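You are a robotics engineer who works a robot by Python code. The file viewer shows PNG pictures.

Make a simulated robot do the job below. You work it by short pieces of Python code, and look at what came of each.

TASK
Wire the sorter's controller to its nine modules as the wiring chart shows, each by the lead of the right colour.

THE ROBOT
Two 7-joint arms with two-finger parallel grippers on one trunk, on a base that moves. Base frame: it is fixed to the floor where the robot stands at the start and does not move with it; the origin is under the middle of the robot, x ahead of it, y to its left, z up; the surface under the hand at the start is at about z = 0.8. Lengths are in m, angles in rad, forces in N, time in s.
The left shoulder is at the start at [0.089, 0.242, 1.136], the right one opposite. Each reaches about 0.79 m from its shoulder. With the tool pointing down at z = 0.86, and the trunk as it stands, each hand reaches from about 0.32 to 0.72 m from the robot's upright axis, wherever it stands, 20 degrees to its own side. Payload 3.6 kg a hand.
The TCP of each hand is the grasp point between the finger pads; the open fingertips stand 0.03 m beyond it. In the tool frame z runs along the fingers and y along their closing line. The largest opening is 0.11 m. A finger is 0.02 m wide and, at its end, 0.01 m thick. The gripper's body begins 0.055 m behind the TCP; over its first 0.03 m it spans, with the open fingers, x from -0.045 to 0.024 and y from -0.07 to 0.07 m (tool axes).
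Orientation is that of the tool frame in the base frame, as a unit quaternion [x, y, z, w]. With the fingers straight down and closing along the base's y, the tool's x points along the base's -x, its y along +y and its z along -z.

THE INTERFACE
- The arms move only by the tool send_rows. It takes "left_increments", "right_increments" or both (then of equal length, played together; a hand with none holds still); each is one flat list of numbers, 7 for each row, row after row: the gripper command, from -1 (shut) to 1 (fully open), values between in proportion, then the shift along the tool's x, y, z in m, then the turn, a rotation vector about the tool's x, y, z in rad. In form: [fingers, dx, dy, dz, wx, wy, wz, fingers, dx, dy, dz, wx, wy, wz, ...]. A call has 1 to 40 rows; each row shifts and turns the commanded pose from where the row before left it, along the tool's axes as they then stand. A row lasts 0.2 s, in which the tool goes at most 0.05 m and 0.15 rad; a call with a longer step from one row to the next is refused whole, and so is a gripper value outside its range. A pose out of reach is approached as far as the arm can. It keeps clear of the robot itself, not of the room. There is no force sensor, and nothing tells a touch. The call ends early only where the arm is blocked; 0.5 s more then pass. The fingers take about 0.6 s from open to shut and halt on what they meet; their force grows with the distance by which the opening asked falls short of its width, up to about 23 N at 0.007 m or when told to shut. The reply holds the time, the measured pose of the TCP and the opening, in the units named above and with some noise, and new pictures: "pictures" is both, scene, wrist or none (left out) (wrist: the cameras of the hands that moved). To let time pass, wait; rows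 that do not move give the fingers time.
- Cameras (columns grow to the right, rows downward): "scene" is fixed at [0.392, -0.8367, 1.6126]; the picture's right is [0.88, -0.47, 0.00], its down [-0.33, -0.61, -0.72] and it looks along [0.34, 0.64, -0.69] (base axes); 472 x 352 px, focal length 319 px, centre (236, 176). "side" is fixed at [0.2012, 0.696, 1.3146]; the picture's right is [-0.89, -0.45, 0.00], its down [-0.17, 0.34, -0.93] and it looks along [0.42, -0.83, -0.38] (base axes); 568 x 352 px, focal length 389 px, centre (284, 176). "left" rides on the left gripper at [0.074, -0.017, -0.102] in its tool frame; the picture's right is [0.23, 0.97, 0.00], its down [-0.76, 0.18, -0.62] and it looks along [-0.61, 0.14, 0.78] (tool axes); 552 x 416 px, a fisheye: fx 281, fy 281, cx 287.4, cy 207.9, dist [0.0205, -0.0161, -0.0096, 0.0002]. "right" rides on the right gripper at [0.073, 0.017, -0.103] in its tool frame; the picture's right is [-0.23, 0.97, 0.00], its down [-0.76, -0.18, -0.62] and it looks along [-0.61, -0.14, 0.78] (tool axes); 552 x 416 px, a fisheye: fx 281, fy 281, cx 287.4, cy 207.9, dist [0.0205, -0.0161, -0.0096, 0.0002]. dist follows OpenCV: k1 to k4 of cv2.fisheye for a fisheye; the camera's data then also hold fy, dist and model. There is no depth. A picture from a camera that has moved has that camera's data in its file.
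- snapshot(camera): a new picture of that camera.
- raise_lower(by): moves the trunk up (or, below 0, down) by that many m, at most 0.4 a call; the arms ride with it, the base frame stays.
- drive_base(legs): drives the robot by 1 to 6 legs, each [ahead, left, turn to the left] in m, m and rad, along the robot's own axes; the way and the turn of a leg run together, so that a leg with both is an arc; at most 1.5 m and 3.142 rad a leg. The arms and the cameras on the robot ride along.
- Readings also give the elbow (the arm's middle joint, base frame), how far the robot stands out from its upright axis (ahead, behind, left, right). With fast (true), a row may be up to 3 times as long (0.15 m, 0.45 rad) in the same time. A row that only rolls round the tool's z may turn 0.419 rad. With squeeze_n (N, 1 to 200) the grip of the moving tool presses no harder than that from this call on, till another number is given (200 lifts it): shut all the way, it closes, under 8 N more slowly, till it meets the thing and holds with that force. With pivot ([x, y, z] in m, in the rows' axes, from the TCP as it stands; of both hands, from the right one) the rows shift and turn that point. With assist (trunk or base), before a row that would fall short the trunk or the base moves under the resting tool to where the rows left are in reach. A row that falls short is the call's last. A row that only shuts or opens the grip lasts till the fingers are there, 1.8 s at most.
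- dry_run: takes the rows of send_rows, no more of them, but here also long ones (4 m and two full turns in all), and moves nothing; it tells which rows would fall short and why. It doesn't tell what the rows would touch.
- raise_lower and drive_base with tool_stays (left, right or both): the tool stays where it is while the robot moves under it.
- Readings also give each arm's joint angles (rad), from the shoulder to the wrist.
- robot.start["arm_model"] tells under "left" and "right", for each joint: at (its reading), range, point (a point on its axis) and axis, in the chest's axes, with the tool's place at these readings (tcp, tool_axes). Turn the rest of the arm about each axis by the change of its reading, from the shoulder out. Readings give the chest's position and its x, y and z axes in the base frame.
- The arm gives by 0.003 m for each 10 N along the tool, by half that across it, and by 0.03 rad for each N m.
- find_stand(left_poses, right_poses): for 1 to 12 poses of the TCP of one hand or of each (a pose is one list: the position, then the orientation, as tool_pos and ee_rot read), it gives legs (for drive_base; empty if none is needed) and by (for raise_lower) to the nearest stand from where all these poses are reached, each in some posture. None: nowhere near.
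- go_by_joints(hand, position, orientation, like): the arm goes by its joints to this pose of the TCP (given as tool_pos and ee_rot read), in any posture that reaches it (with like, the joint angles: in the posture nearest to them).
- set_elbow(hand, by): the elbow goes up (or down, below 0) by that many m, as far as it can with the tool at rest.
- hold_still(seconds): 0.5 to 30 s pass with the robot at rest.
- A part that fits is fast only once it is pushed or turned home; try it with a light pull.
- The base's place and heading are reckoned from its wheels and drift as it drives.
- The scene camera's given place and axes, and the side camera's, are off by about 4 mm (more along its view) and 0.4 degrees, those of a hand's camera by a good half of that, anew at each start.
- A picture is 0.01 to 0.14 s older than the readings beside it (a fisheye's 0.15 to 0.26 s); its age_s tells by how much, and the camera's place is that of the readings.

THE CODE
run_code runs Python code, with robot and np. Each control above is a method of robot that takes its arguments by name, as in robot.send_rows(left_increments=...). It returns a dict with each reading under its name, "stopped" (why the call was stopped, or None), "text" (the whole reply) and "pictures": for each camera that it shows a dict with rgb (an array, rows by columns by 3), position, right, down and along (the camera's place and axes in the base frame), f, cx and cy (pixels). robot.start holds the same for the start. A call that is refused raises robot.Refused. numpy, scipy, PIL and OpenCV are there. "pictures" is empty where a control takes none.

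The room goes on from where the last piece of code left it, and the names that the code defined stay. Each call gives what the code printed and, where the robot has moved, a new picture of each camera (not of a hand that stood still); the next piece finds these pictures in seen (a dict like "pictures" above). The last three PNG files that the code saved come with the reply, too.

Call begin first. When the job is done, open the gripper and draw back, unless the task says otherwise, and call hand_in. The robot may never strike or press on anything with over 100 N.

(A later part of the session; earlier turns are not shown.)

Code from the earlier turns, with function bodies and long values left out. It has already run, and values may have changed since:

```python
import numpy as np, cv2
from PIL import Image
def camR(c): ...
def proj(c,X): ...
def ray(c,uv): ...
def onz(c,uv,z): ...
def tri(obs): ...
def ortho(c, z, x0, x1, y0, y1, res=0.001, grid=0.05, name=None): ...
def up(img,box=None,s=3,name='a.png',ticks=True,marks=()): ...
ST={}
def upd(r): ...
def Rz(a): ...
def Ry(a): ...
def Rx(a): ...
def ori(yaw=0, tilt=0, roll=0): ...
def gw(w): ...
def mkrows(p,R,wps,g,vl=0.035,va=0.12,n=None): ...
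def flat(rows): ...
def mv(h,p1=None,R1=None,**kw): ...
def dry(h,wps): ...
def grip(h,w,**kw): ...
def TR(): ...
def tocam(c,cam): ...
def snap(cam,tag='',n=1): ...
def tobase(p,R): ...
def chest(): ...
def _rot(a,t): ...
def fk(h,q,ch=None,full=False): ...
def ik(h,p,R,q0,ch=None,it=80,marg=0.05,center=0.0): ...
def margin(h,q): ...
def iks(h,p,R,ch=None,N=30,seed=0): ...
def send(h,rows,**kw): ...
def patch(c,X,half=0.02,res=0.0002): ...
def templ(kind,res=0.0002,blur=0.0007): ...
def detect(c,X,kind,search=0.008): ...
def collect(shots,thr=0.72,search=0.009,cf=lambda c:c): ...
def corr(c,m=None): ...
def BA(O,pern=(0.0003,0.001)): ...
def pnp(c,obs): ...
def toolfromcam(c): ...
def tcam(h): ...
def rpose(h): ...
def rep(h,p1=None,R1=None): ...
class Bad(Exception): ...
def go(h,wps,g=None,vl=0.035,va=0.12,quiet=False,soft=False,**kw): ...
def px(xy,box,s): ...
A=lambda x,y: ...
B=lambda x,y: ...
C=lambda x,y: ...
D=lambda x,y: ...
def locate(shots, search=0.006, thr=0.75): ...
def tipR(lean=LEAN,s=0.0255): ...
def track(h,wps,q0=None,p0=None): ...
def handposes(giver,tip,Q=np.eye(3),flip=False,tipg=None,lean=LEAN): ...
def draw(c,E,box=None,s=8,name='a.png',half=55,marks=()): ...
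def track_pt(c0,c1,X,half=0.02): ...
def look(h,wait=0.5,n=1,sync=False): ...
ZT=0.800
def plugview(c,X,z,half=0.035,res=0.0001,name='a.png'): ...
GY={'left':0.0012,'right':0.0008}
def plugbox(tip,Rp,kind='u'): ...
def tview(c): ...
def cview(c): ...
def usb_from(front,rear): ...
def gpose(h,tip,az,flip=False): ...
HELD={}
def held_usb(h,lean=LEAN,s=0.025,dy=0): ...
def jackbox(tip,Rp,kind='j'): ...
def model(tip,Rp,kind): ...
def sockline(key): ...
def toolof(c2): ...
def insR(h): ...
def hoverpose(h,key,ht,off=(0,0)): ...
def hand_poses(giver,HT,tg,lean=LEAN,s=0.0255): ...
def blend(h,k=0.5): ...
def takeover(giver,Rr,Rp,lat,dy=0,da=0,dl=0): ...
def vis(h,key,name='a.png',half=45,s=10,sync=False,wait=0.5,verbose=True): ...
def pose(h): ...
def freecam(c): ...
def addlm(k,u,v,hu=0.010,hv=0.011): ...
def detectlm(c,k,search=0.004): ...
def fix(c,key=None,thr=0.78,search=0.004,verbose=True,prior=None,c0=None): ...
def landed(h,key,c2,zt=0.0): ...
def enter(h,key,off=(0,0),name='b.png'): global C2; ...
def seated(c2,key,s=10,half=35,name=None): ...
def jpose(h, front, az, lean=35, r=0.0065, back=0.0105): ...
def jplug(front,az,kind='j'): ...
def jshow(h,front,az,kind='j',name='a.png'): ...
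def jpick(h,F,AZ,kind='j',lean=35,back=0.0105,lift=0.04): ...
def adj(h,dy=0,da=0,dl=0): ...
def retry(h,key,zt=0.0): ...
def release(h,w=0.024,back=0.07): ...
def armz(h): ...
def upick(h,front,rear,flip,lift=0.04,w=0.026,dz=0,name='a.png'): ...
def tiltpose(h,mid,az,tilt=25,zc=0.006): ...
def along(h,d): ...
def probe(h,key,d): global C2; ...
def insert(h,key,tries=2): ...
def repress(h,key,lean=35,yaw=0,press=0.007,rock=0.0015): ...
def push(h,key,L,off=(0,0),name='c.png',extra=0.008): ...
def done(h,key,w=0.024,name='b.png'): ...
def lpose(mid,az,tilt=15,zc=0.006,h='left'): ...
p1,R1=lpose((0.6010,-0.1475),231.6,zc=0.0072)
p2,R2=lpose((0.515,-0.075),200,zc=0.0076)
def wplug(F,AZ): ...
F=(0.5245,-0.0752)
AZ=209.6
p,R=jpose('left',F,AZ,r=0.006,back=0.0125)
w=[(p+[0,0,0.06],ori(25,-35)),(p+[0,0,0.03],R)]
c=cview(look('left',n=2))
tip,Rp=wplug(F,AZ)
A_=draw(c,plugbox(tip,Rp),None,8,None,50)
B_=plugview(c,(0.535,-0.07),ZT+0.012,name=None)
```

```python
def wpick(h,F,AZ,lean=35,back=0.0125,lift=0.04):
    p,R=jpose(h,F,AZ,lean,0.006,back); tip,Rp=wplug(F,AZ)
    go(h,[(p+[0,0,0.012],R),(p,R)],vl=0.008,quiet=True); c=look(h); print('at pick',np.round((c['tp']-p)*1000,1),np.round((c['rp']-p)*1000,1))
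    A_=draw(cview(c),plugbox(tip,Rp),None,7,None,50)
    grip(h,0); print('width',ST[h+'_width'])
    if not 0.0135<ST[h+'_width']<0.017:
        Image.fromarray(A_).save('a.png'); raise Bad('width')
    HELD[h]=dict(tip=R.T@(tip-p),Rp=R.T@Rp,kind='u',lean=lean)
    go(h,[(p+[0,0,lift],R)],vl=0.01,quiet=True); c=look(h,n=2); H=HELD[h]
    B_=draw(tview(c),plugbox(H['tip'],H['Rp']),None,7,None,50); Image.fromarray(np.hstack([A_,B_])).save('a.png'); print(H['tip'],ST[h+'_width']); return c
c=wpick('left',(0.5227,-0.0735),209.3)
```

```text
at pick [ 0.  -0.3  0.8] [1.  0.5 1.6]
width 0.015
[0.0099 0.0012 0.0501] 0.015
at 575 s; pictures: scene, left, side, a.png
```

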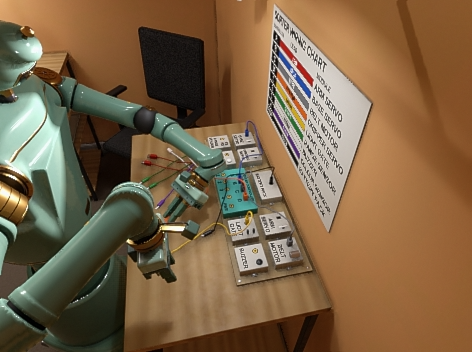

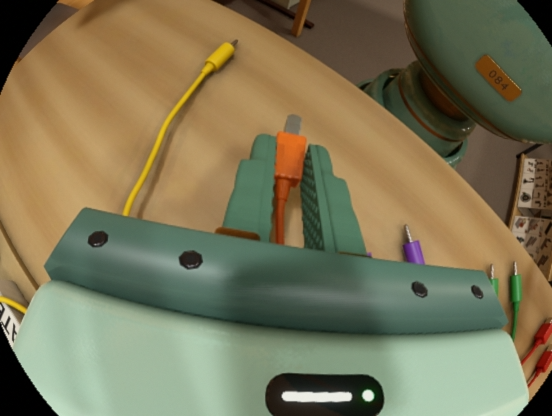

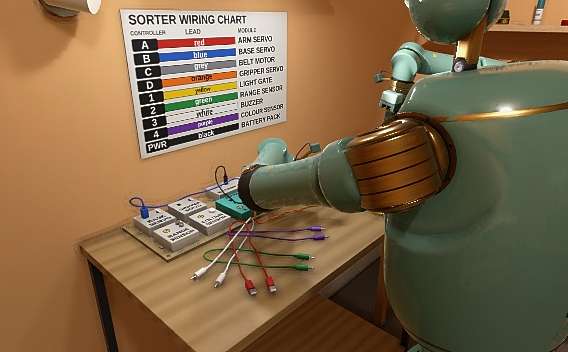

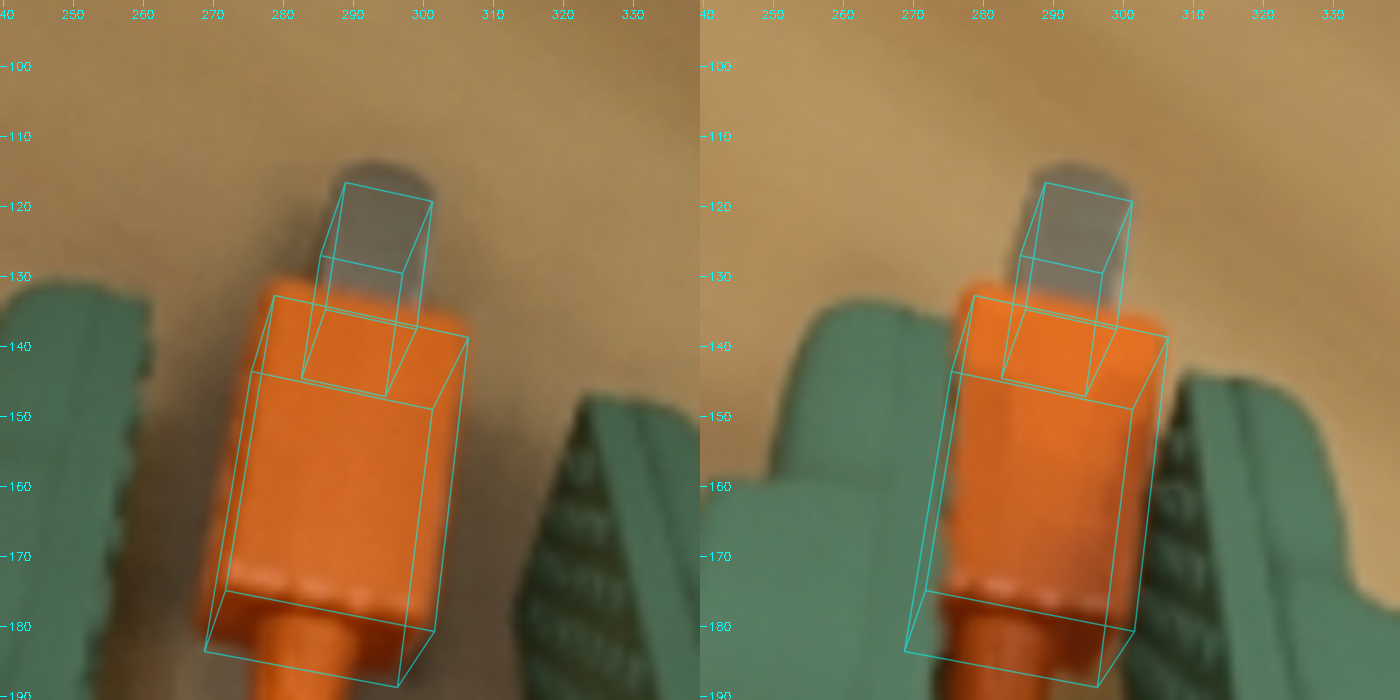

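```python
adj('left',dy=-0.0006,da=0.001); along('left',-0.001)
p,R=pose('left')
w=[(p+[0,0.02,0.08],ori(20,-30)),(np.array([0.64,0.03,1.03]),ori(5,15)),(np.array([0.73,0.10,1.10]),ori(0,35)),hoverpose('left','gripper',0.19,(-0.015,-0.02))]
print(dry('left',w+[hoverpose('left','gripper',0.03)]))
go('left',w)
```

```text
every row is in reach
left p=[0.8363 0.1863 1.0793] w=0.0150 q=[ 1.69  0.36 -1.09  1.25  1.5  -1.86  1.33] err mm=[ 0.9 -1.   3.8] deg=[ 0.2 -0.2 -0.2]
at 580 s; pictures: scene, left, side
```

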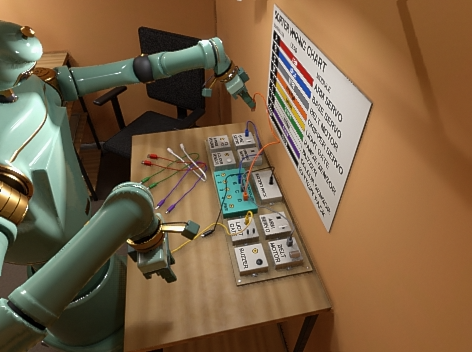

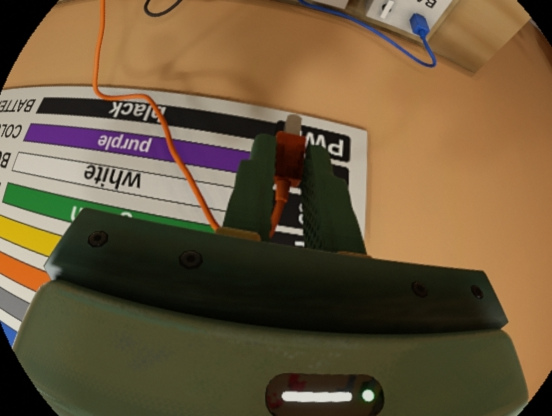

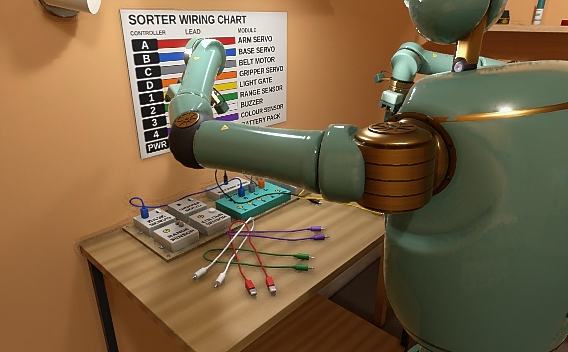

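```python
go('left',[hoverpose('left','gripper',0.08,(-0.005,0)),hoverpose('left','gripper',0.025)],vl=0.025)
d,c2=vis('left','gripper',half=60,s=8,sync=True)
```

```text
left p=[0.8512 0.2087 0.9109] w=0.0150 q=[ 1.4   0.4  -1.14  1.21  1.18 -1.47  1.17] err mm=[0.9 1.3 0.4] deg=[-0.  -0.  -0.1]
  pnp n=4 rms 0.09 rot [-0.  1.  3.] | tip [ 1.7  1.1 26.1] cmd [ 0.  0. 25.] read [-0.   1.  26.1] w 0.015
at 583 s; pictures: scene, left, side, a.png
```

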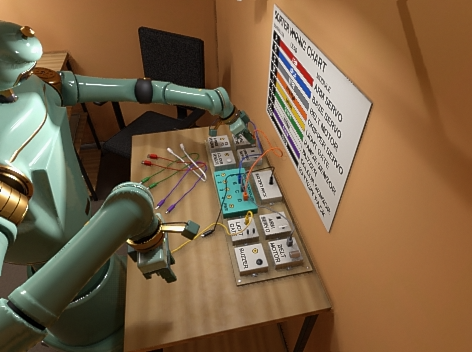

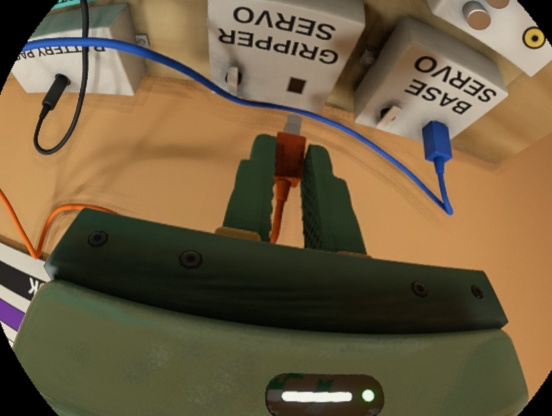

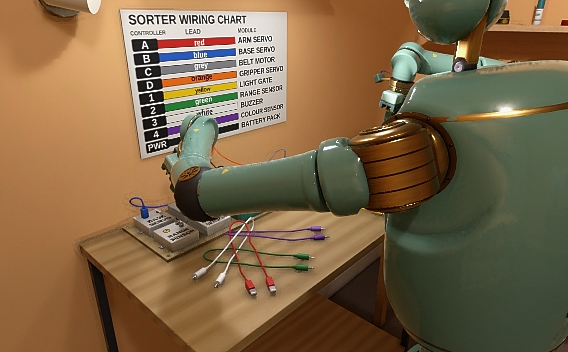

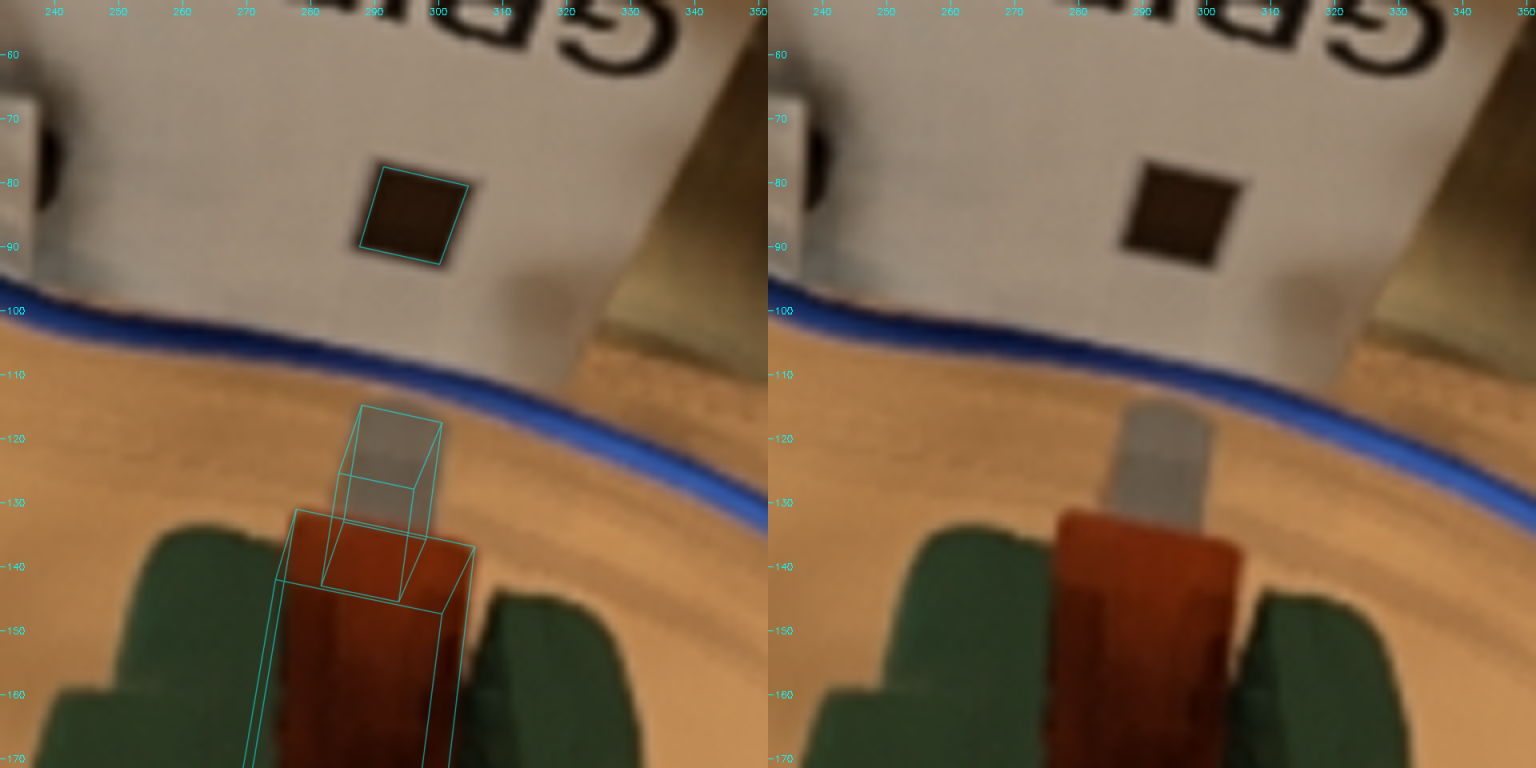

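```python
ok=insert('left','gripper'); print(ok)
```

```text
pnp n=6 rms 0.06 rot [ 0. -1.  2.] | tip [-0.2 -0.4  3.8] cmd [0. 0. 4.] read [-1.3 -1.4  3.1] w 0.015
  pnp n=6 rms 0.08 rot [ 0. -1.  2.] | tip [-0.6 -0.1  3.2] cmd [0. 0. 3.] read [-1.4 -0.2  3.3] w 0.015
  pnp n=5 rms 0.04 rot [-0.  0.  4.] | tip [-0.2 -0.4 -1.8] cmd [ 0.   0.  -4.5] read [-0.9  0.3 -1.9] w 0.015
  pnp n=5 rms 0.03 rot [-0.  0.  4.] | tip [-0.2 -0.4 -4.4] cmd [ 0.  0. -7.] read [-0.7 -0.4 -4.5] w 0.015
  pnp n=5 rms 0.05 rot [-0.  0.  3.] | tip [-0.2 -0.4 -5.2] cmd [ 0.  0. -9.] read [-2.   0.8 -4.5] w 0.015
  pnp n=5 rms 0.03 rot [-1.  0.  4.] | tip [-0.2 -0.4 -6.7] cmd [ -0.2  -0.3 -13. ] read [-0.4 -1.1 -6.6] w 0.015
  pnp n=5 rms 0.04 rot [-1. -0.  3.] | tip [ -0.2  -0.4 -11.1] cmd [ -0.1  -0.3 -17. ] read [ -0.9  -0.4 -11.1] w 0.015
  pnp n=5 rms 0.07 rot [-1. -0. -2.] | tip [ -0.2  -0.4 -11.3] cmd [ -0.2  -0.2 -20. ] read [ -1.6  -0.7 -10.5] w 0.015
  pnp n=5 rms 0.05 rot [ 1. -1. -2.] | tip [ -0.2  -0.4 -10.6] cmd [-0.2 -0.3 -9.7] read [ -2.3  -0.9 -11.3] w 0.015
  pnp n=5 rms 0.07 rot [-1.  0. -2.] | tip [ -0.2  -0.4 -11.3] cmd [ -0.2  -0.3 -19.3] read [ -1.7  -1.3 -10.5] w 0.015
pushed to -11.3, light pull -10.6, pressed again -11.3, corrected depth -11.5
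True
at 599 s; pictures: scene, left, side, b.png, c.png
```

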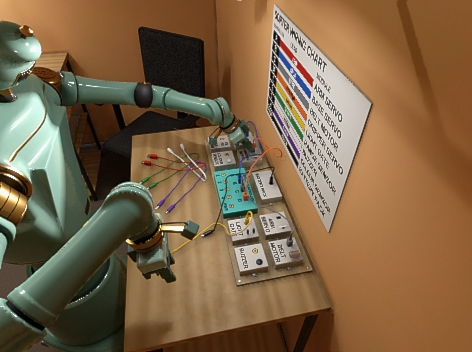

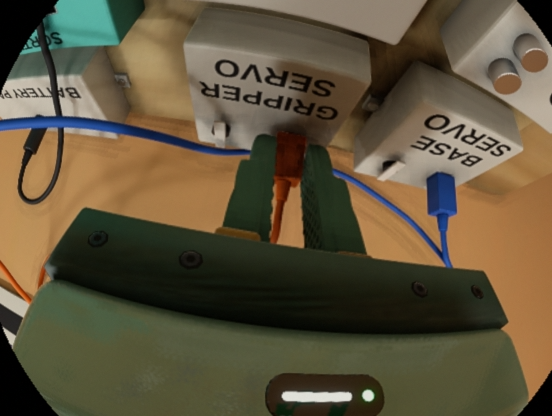

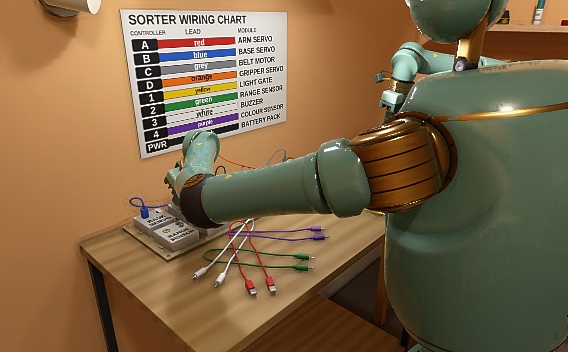

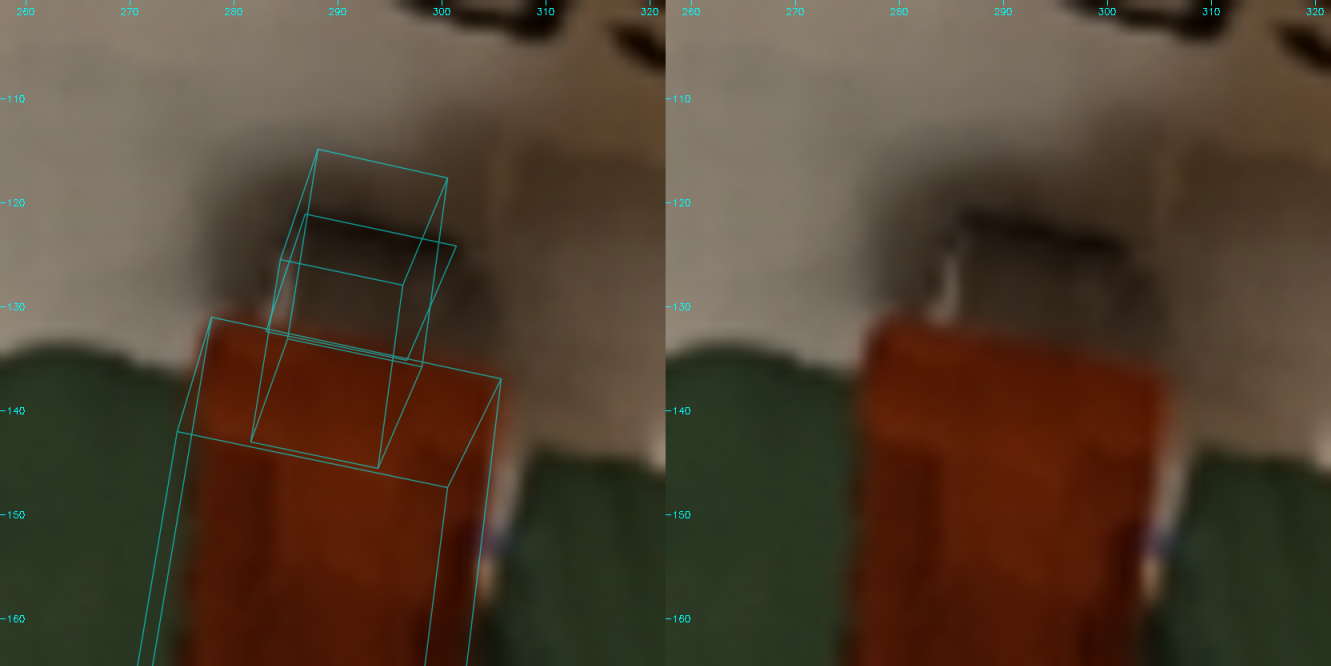

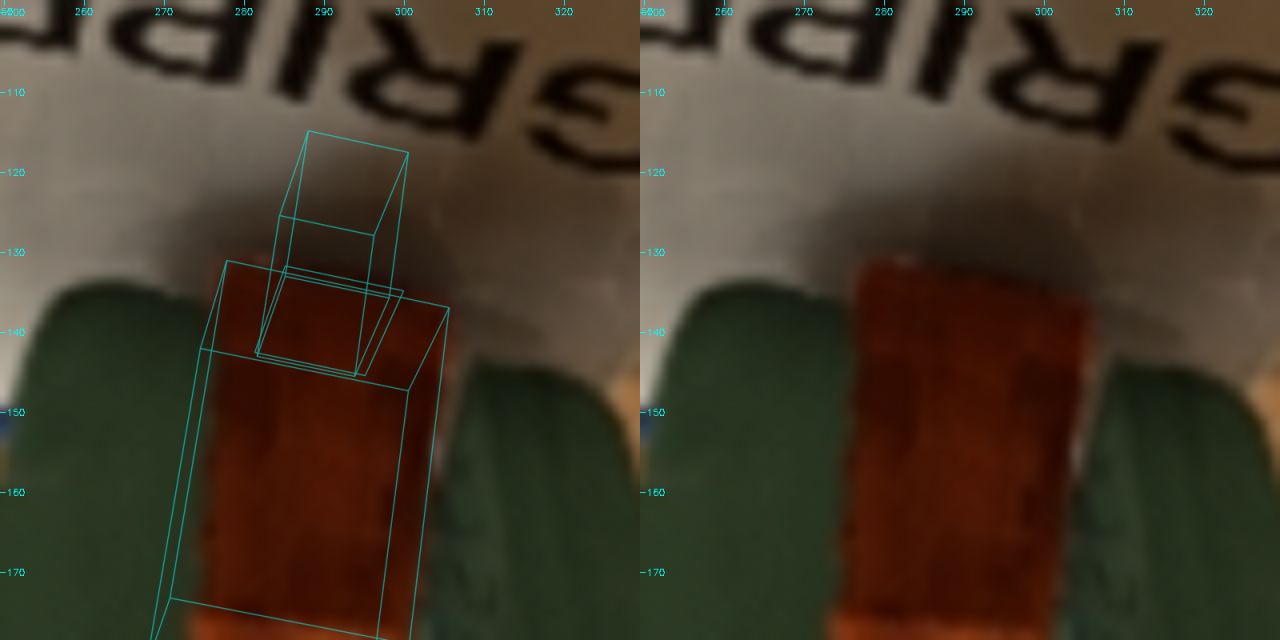

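```python
c2=done('left','gripper')
```

```text
pnp n=8 rms 0.06 rot [-1.  0. -3.] |
at 602 s; pictures: scene, left, side, b.png
```

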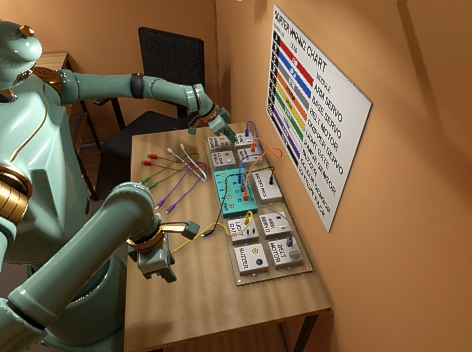

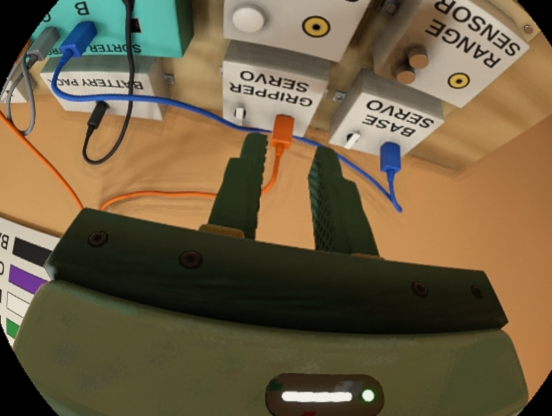

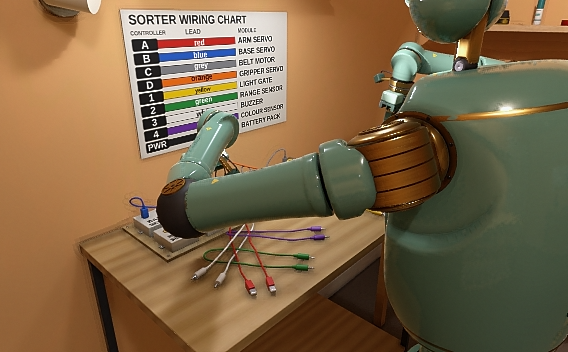

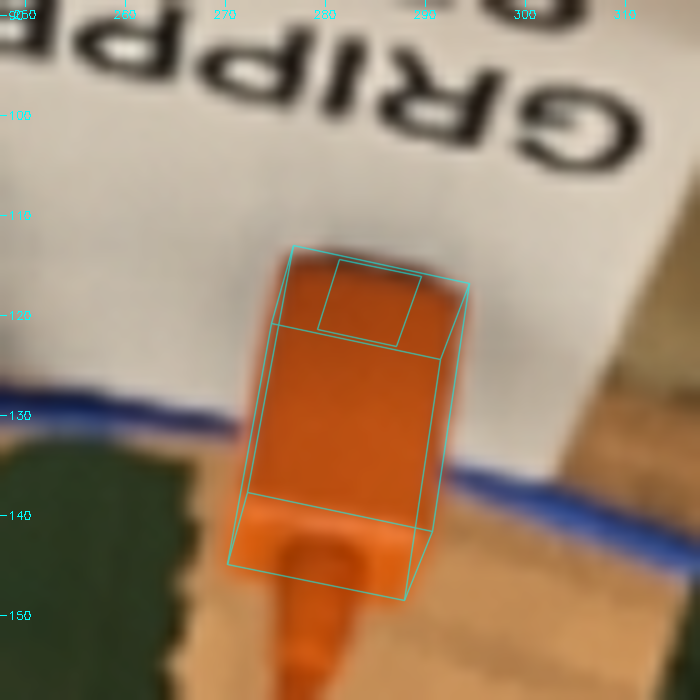

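```python
grip('left',0.11)
w=[(np.array([0.74,0.2,1.0]),ori(0,25)),(np.array([0.60,0.18,1.0]),ori(0,-15))]
print(dry('left',w)); go('left',w)
c=cview(look('left',n=3)); CW1=c
ortho(c,ZT+0.006,0.42,0.74,-0.03,0.40,0.0003,grid=0.02,name='a.png')
```

```text
every row is in reach
left p=[0.6007 0.179  0.9988] w=0.1096 q=[ 1.79  0.58 -1.45  1.7   2.67 -2.26  2.  ] err mm=[ 0.7 -1.  -1.2] deg=[ 0.1 -0.3  0.3]
at 606 s; pictures: scene, left, side, a.png
```

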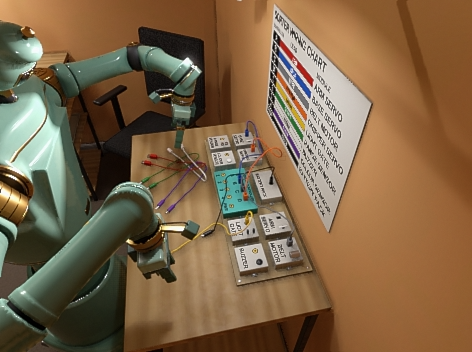

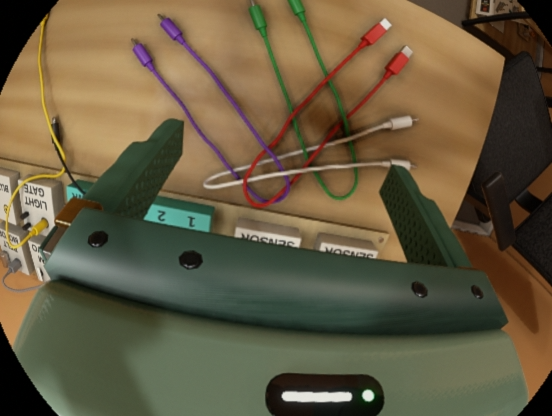

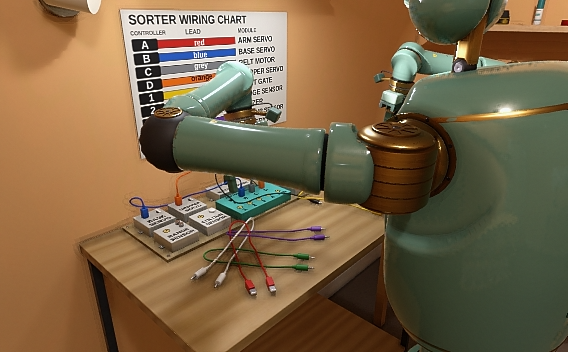

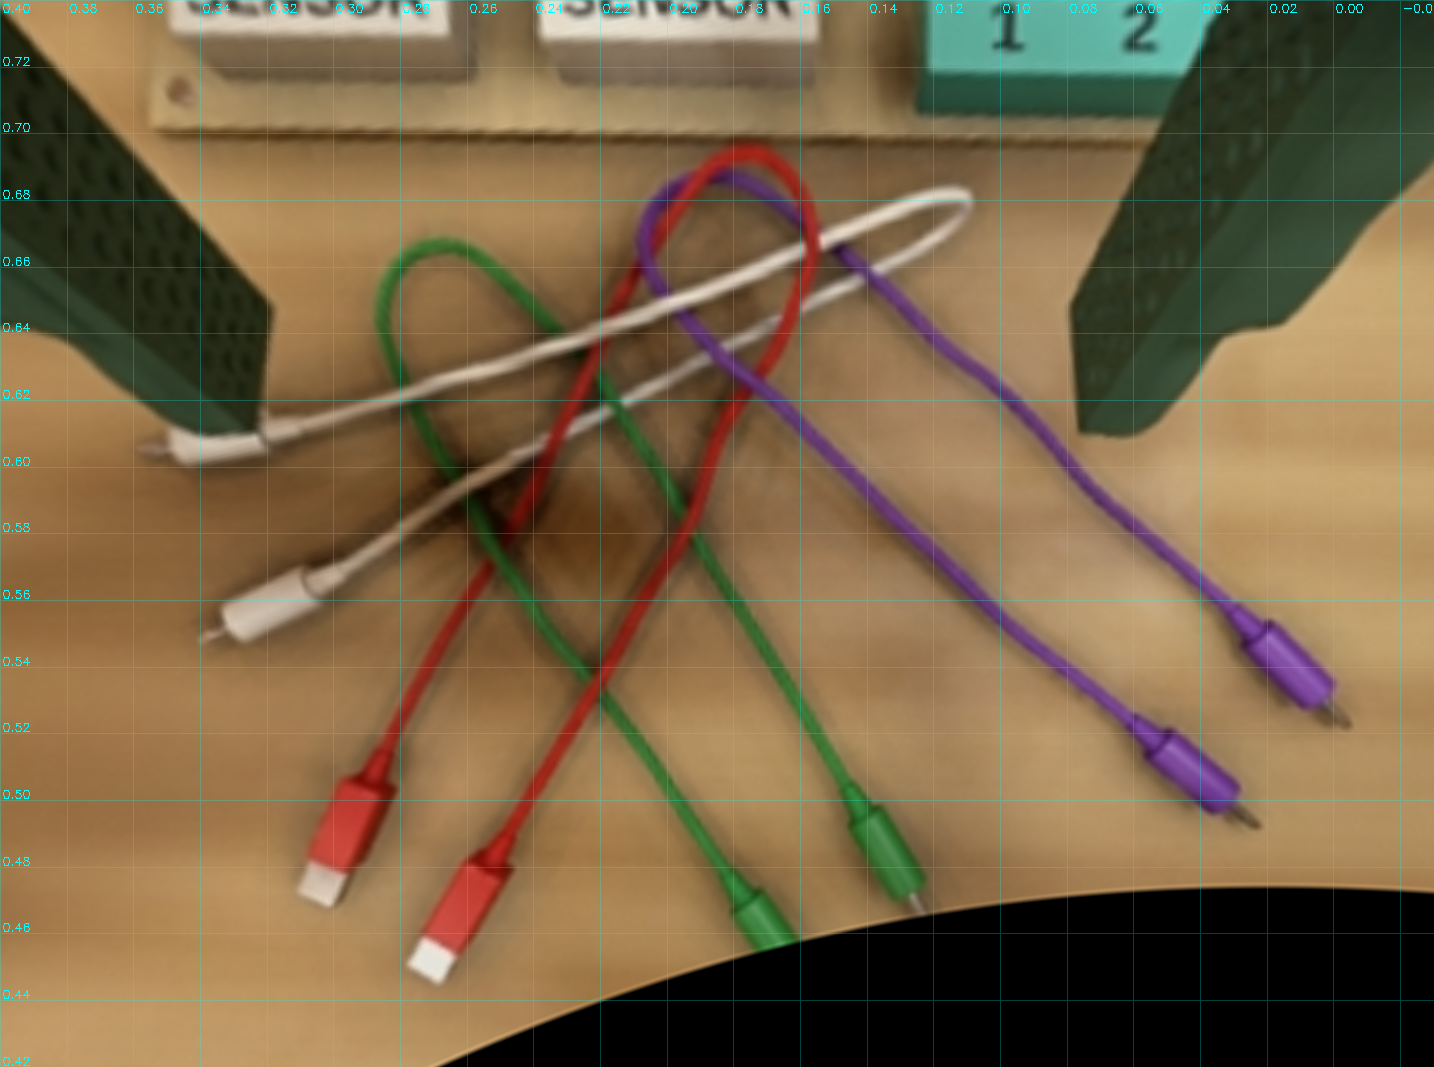

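```python
p1,R1=lpose((0.508,0.043),235)
grip('left',0.028)
w=[(p1+[0,0.03,0.1],ori(30,-15)),(p1+[0,0,0.045],R1)]
def arc(pin,r,a0,a1,z,n=5,da=0,tilt=15):
    out=[]
    for a in np.linspace(a0,a1,n):
        m=np.array(pin)+r*np.array([np.cos(np.radians(a)),np.sin(np.radians(a))]); p,R=lpose(m,a+da,tilt); out.append((p+[0,0,z],R))
    return out
ws=arc((0.648,0.198),0.19,225,130,0.06)
print(dry('left',w+[(p1,R1)]+ws+[lpose((0.519,0.351),130)]))
go('left',w); blend('left')
c=cview(look('left',n=2)); plugview(c,(0.51,0.04),ZT+0.0065)
```

```text
every row is in reach
left p=[0.5138 0.0456 0.8788] w=0.0281 q=[ 1.55  0.4  -1.59  1.97  1.98 -1.61  3.  ] err mm=[ 0.4 -3.1 -1.2] deg=[ 0.3 -0.1  0. ]
  blend left [ 0.5 -2.4 -0.2] [ 1.6 -5.3 -2.1]
at 610 s; pictures: scene, left, side, a.png
```

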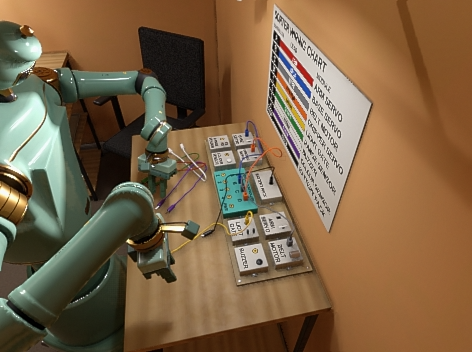

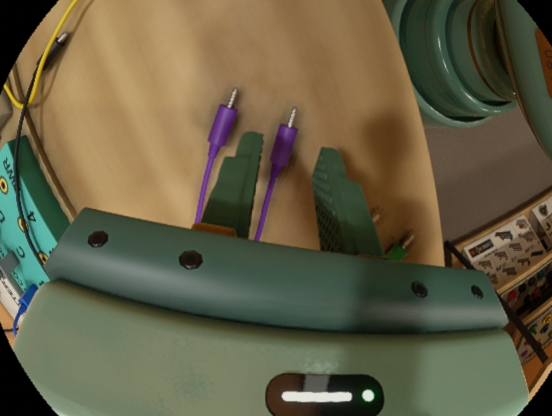

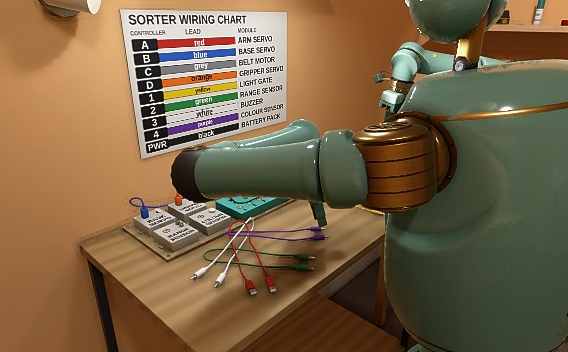

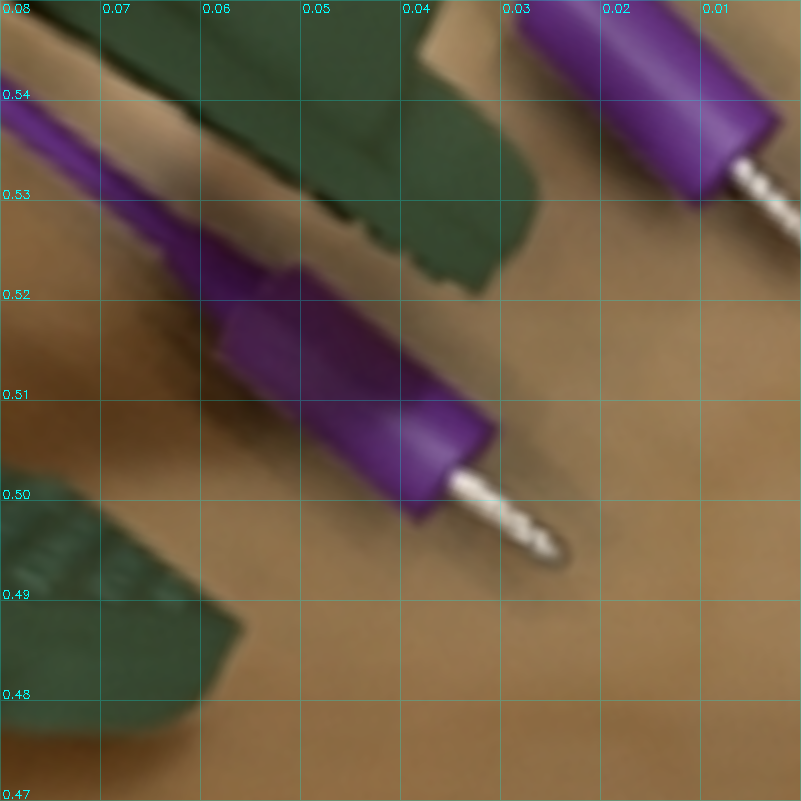

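```python
p1,R1=lpose((0.5106,0.0444),229,zc=0.0045)
grip('left',0.024); go('left',[(p1+[0,0,0.015],R1),(p1,R1)],vl=0.01)
grip('left',0); print(ST['left_width'])
assert 0.0105<ST['left_width']<0.014
go('left',[(p1+[0.005,0.005,0.04],R1)]+ws,vl=0.025)
```

```text
left p=[0.5149 0.0499 0.8328] w=0.0244 q=[ 1.45  0.39 -1.61  1.9   1.9  -1.58  2.83] err mm=[-1.7  0.4 -0.7] deg=[0.1 0.1 0.2]
0.0117
left p=[0.5289 0.3362 0.8933] w=0.0116 q=[ 1.47  1.06 -1.42  2.13  2.27 -2.28  1.03] err mm=[-1.  -0.6 -1.7] deg=[-0.2  0.3  0.1]
at 618 s; pictures: scene, left, side
```

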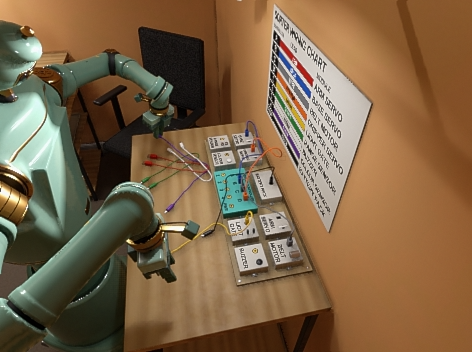

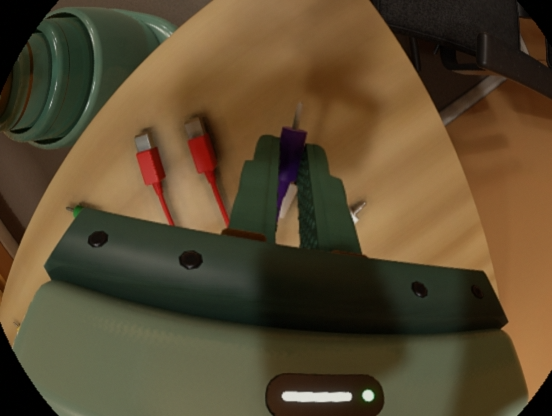

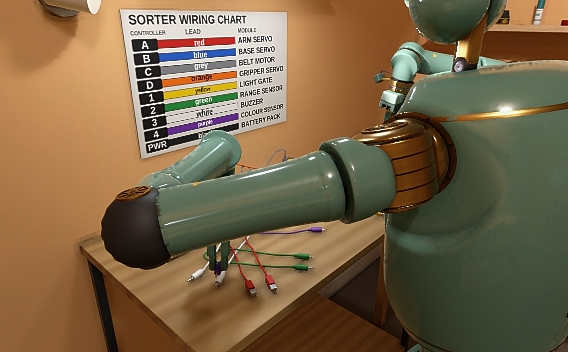

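```python
def setdown(h,mid,az,zc=0.005,w=0.024,tilt=15,up_=0.05):
    p,R=lpose(mid,az,tilt,zc,h); go(h,[(p+[0,0,0.025],R)],vl=0.02,quiet=True); blend(h); go(h,[(p,R)],vl=0.008,quiet=True)
    grip(h,w); go(h,[(p+[0,0,up_],R)],vl=0.02,quiet=True)
def survey(name='a.png',at=(0.58,0.18,1.02),box=(0.42,0.76,-0.05,0.42),z=ZT+0.006,tilt=-12):
    grip('left',0.11); go('left',[(np.array(at),ori(0,tilt))],quiet=True)
    c=cview(look('left',n=3)); ortho(c,z,*box,0.00033,grid=0.02,name=name); return c
setdown('left',(0.515,0.346),132)
c=survey()
```

```text
blend left [-1.  -0.9 -0.5] [-4.8 -1.6  0.7]
at 635 s; pictures: scene, left, side, a.png
```

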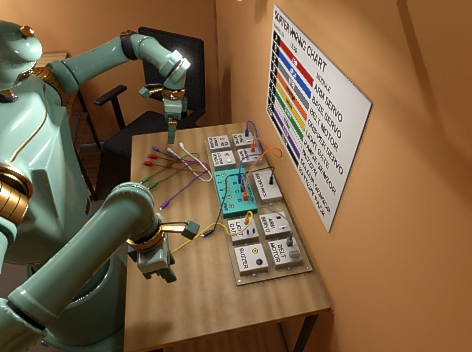

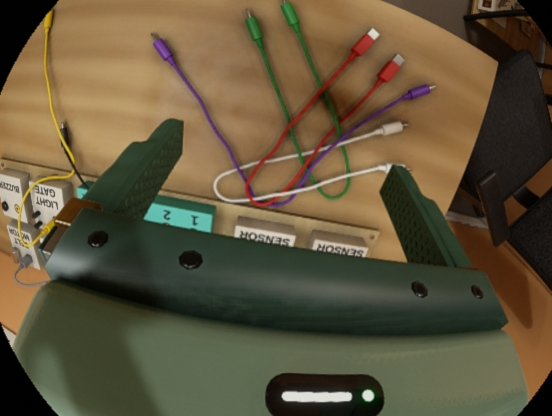

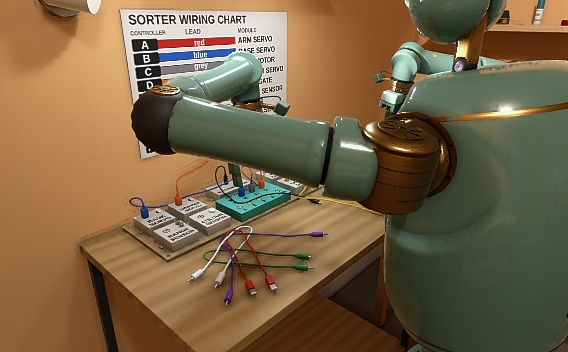

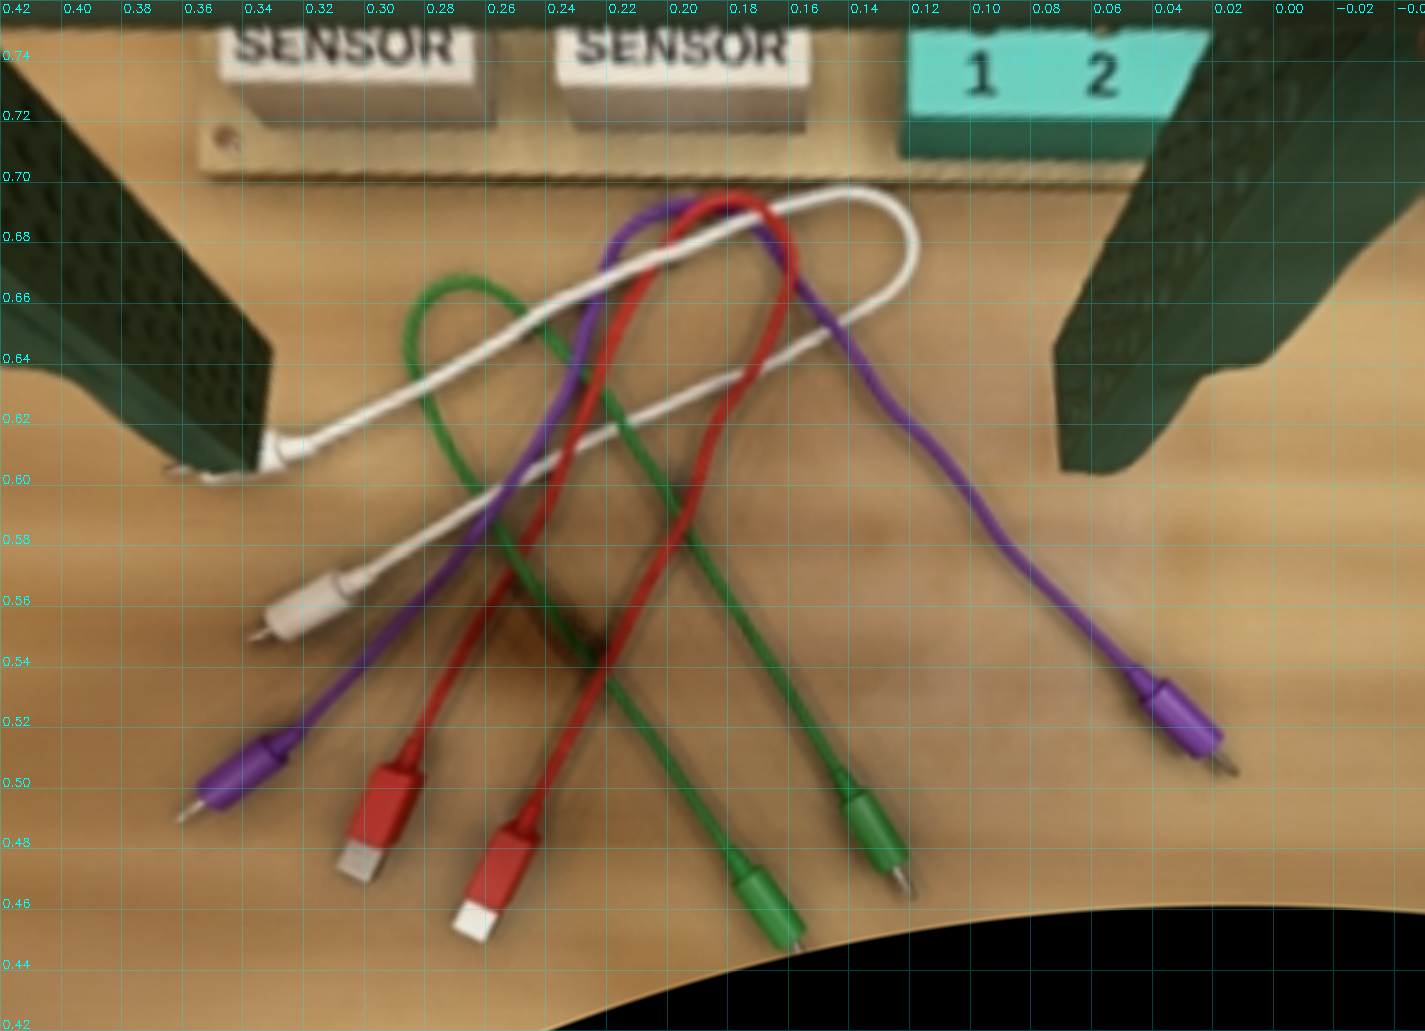

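```python
go('left',[(np.array([0.70,0.06,0.99]),ori(0,25))])
c=look('left',n=3); c2,ob=fix(c); ca=c2
go('left',[(np.array([0.76,0.05,1.02]),ori(0,0))])
c=look('left',n=3); c2,ob=fix(c); cb=c2
A_=ortho(ca,0.8385,0.68,0.92,-0.10,0.16,0.0003,grid=0.02,name=None); B_=ortho(cb,0.8385,0.68,0.92,-0.10,0.16,0.0003,grid=0.02,name=None)
Image.fromarray(np.hstack([A_,B_])).save('a.png')
```

```text
left p=[0.6996 0.0615 0.9882] w=0.1096 q=[ 1.74  0.27 -1.46  1.63  1.76 -1.92  1.96] err mm=[-0.4  1.5 -1.8] deg=[0.1 0.5 0.2]
  pnp n=9 rms 0.07 rot [ 1.  1. -1.] |left p=[0.7603 0.0506 1.0195] w=0.1096 q=[ 1.84 -0.11 -1.36  0.62  2.22 -2.18  1.49] err mm=[ 0.3  0.6 -0.5] deg=[-0.2  0.4 -0.2]
  pnp n=3 rms 0.05 rot [-0. -1.  2.] |
at 643 s; pictures: scene, left, side, a.png
```

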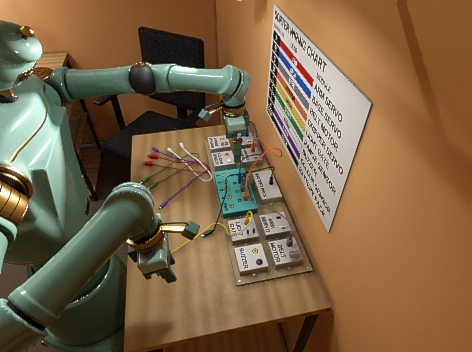

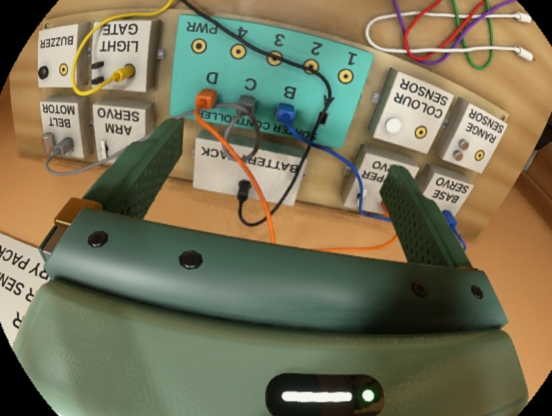

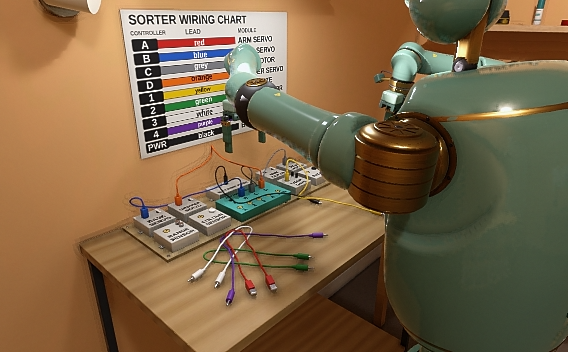

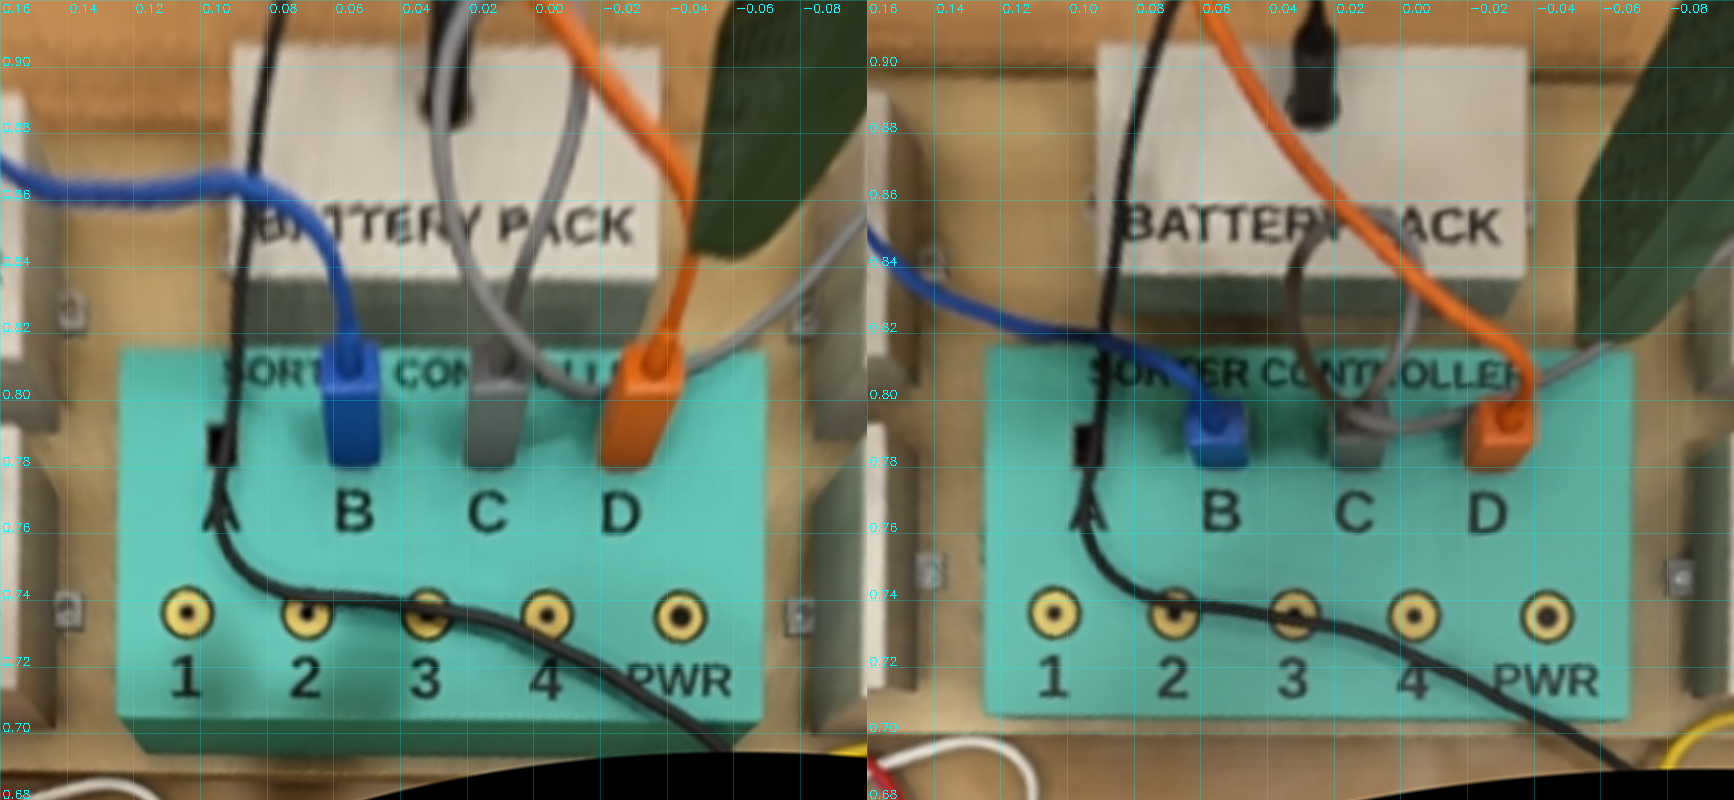

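```python
p1,R1=lpose((0.643,-0.111),200,tilt=0)
w=[(np.array([0.68,-0.02,1.0]),ori(5,0)),(p1+[0,0,0.06],R1)]
print(dry('left',w+[(p1,R1)]))
go('left',w[:1],quiet=True); grip('left',0.05); go('left',w[1:]); blend('left')
c=cview(look('left',n=2)); plugview(c,(0.64,-0.11),ZT+0.006)
```

```text
every row is in reach
left p=[ 0.6448 -0.1109  0.8965] w=0.0504 q=[ 1.65 -0.37 -1.56  0.78  2.04 -1.85  2.09] err mm=[1.4 1.2 0.5] deg=[ 0.  -0.1  0. ]
  blend left [0.7 0.5 1.5] [-2.  -1.4  1.1]
at 648 s; pictures: scene, left, side, a.png
```

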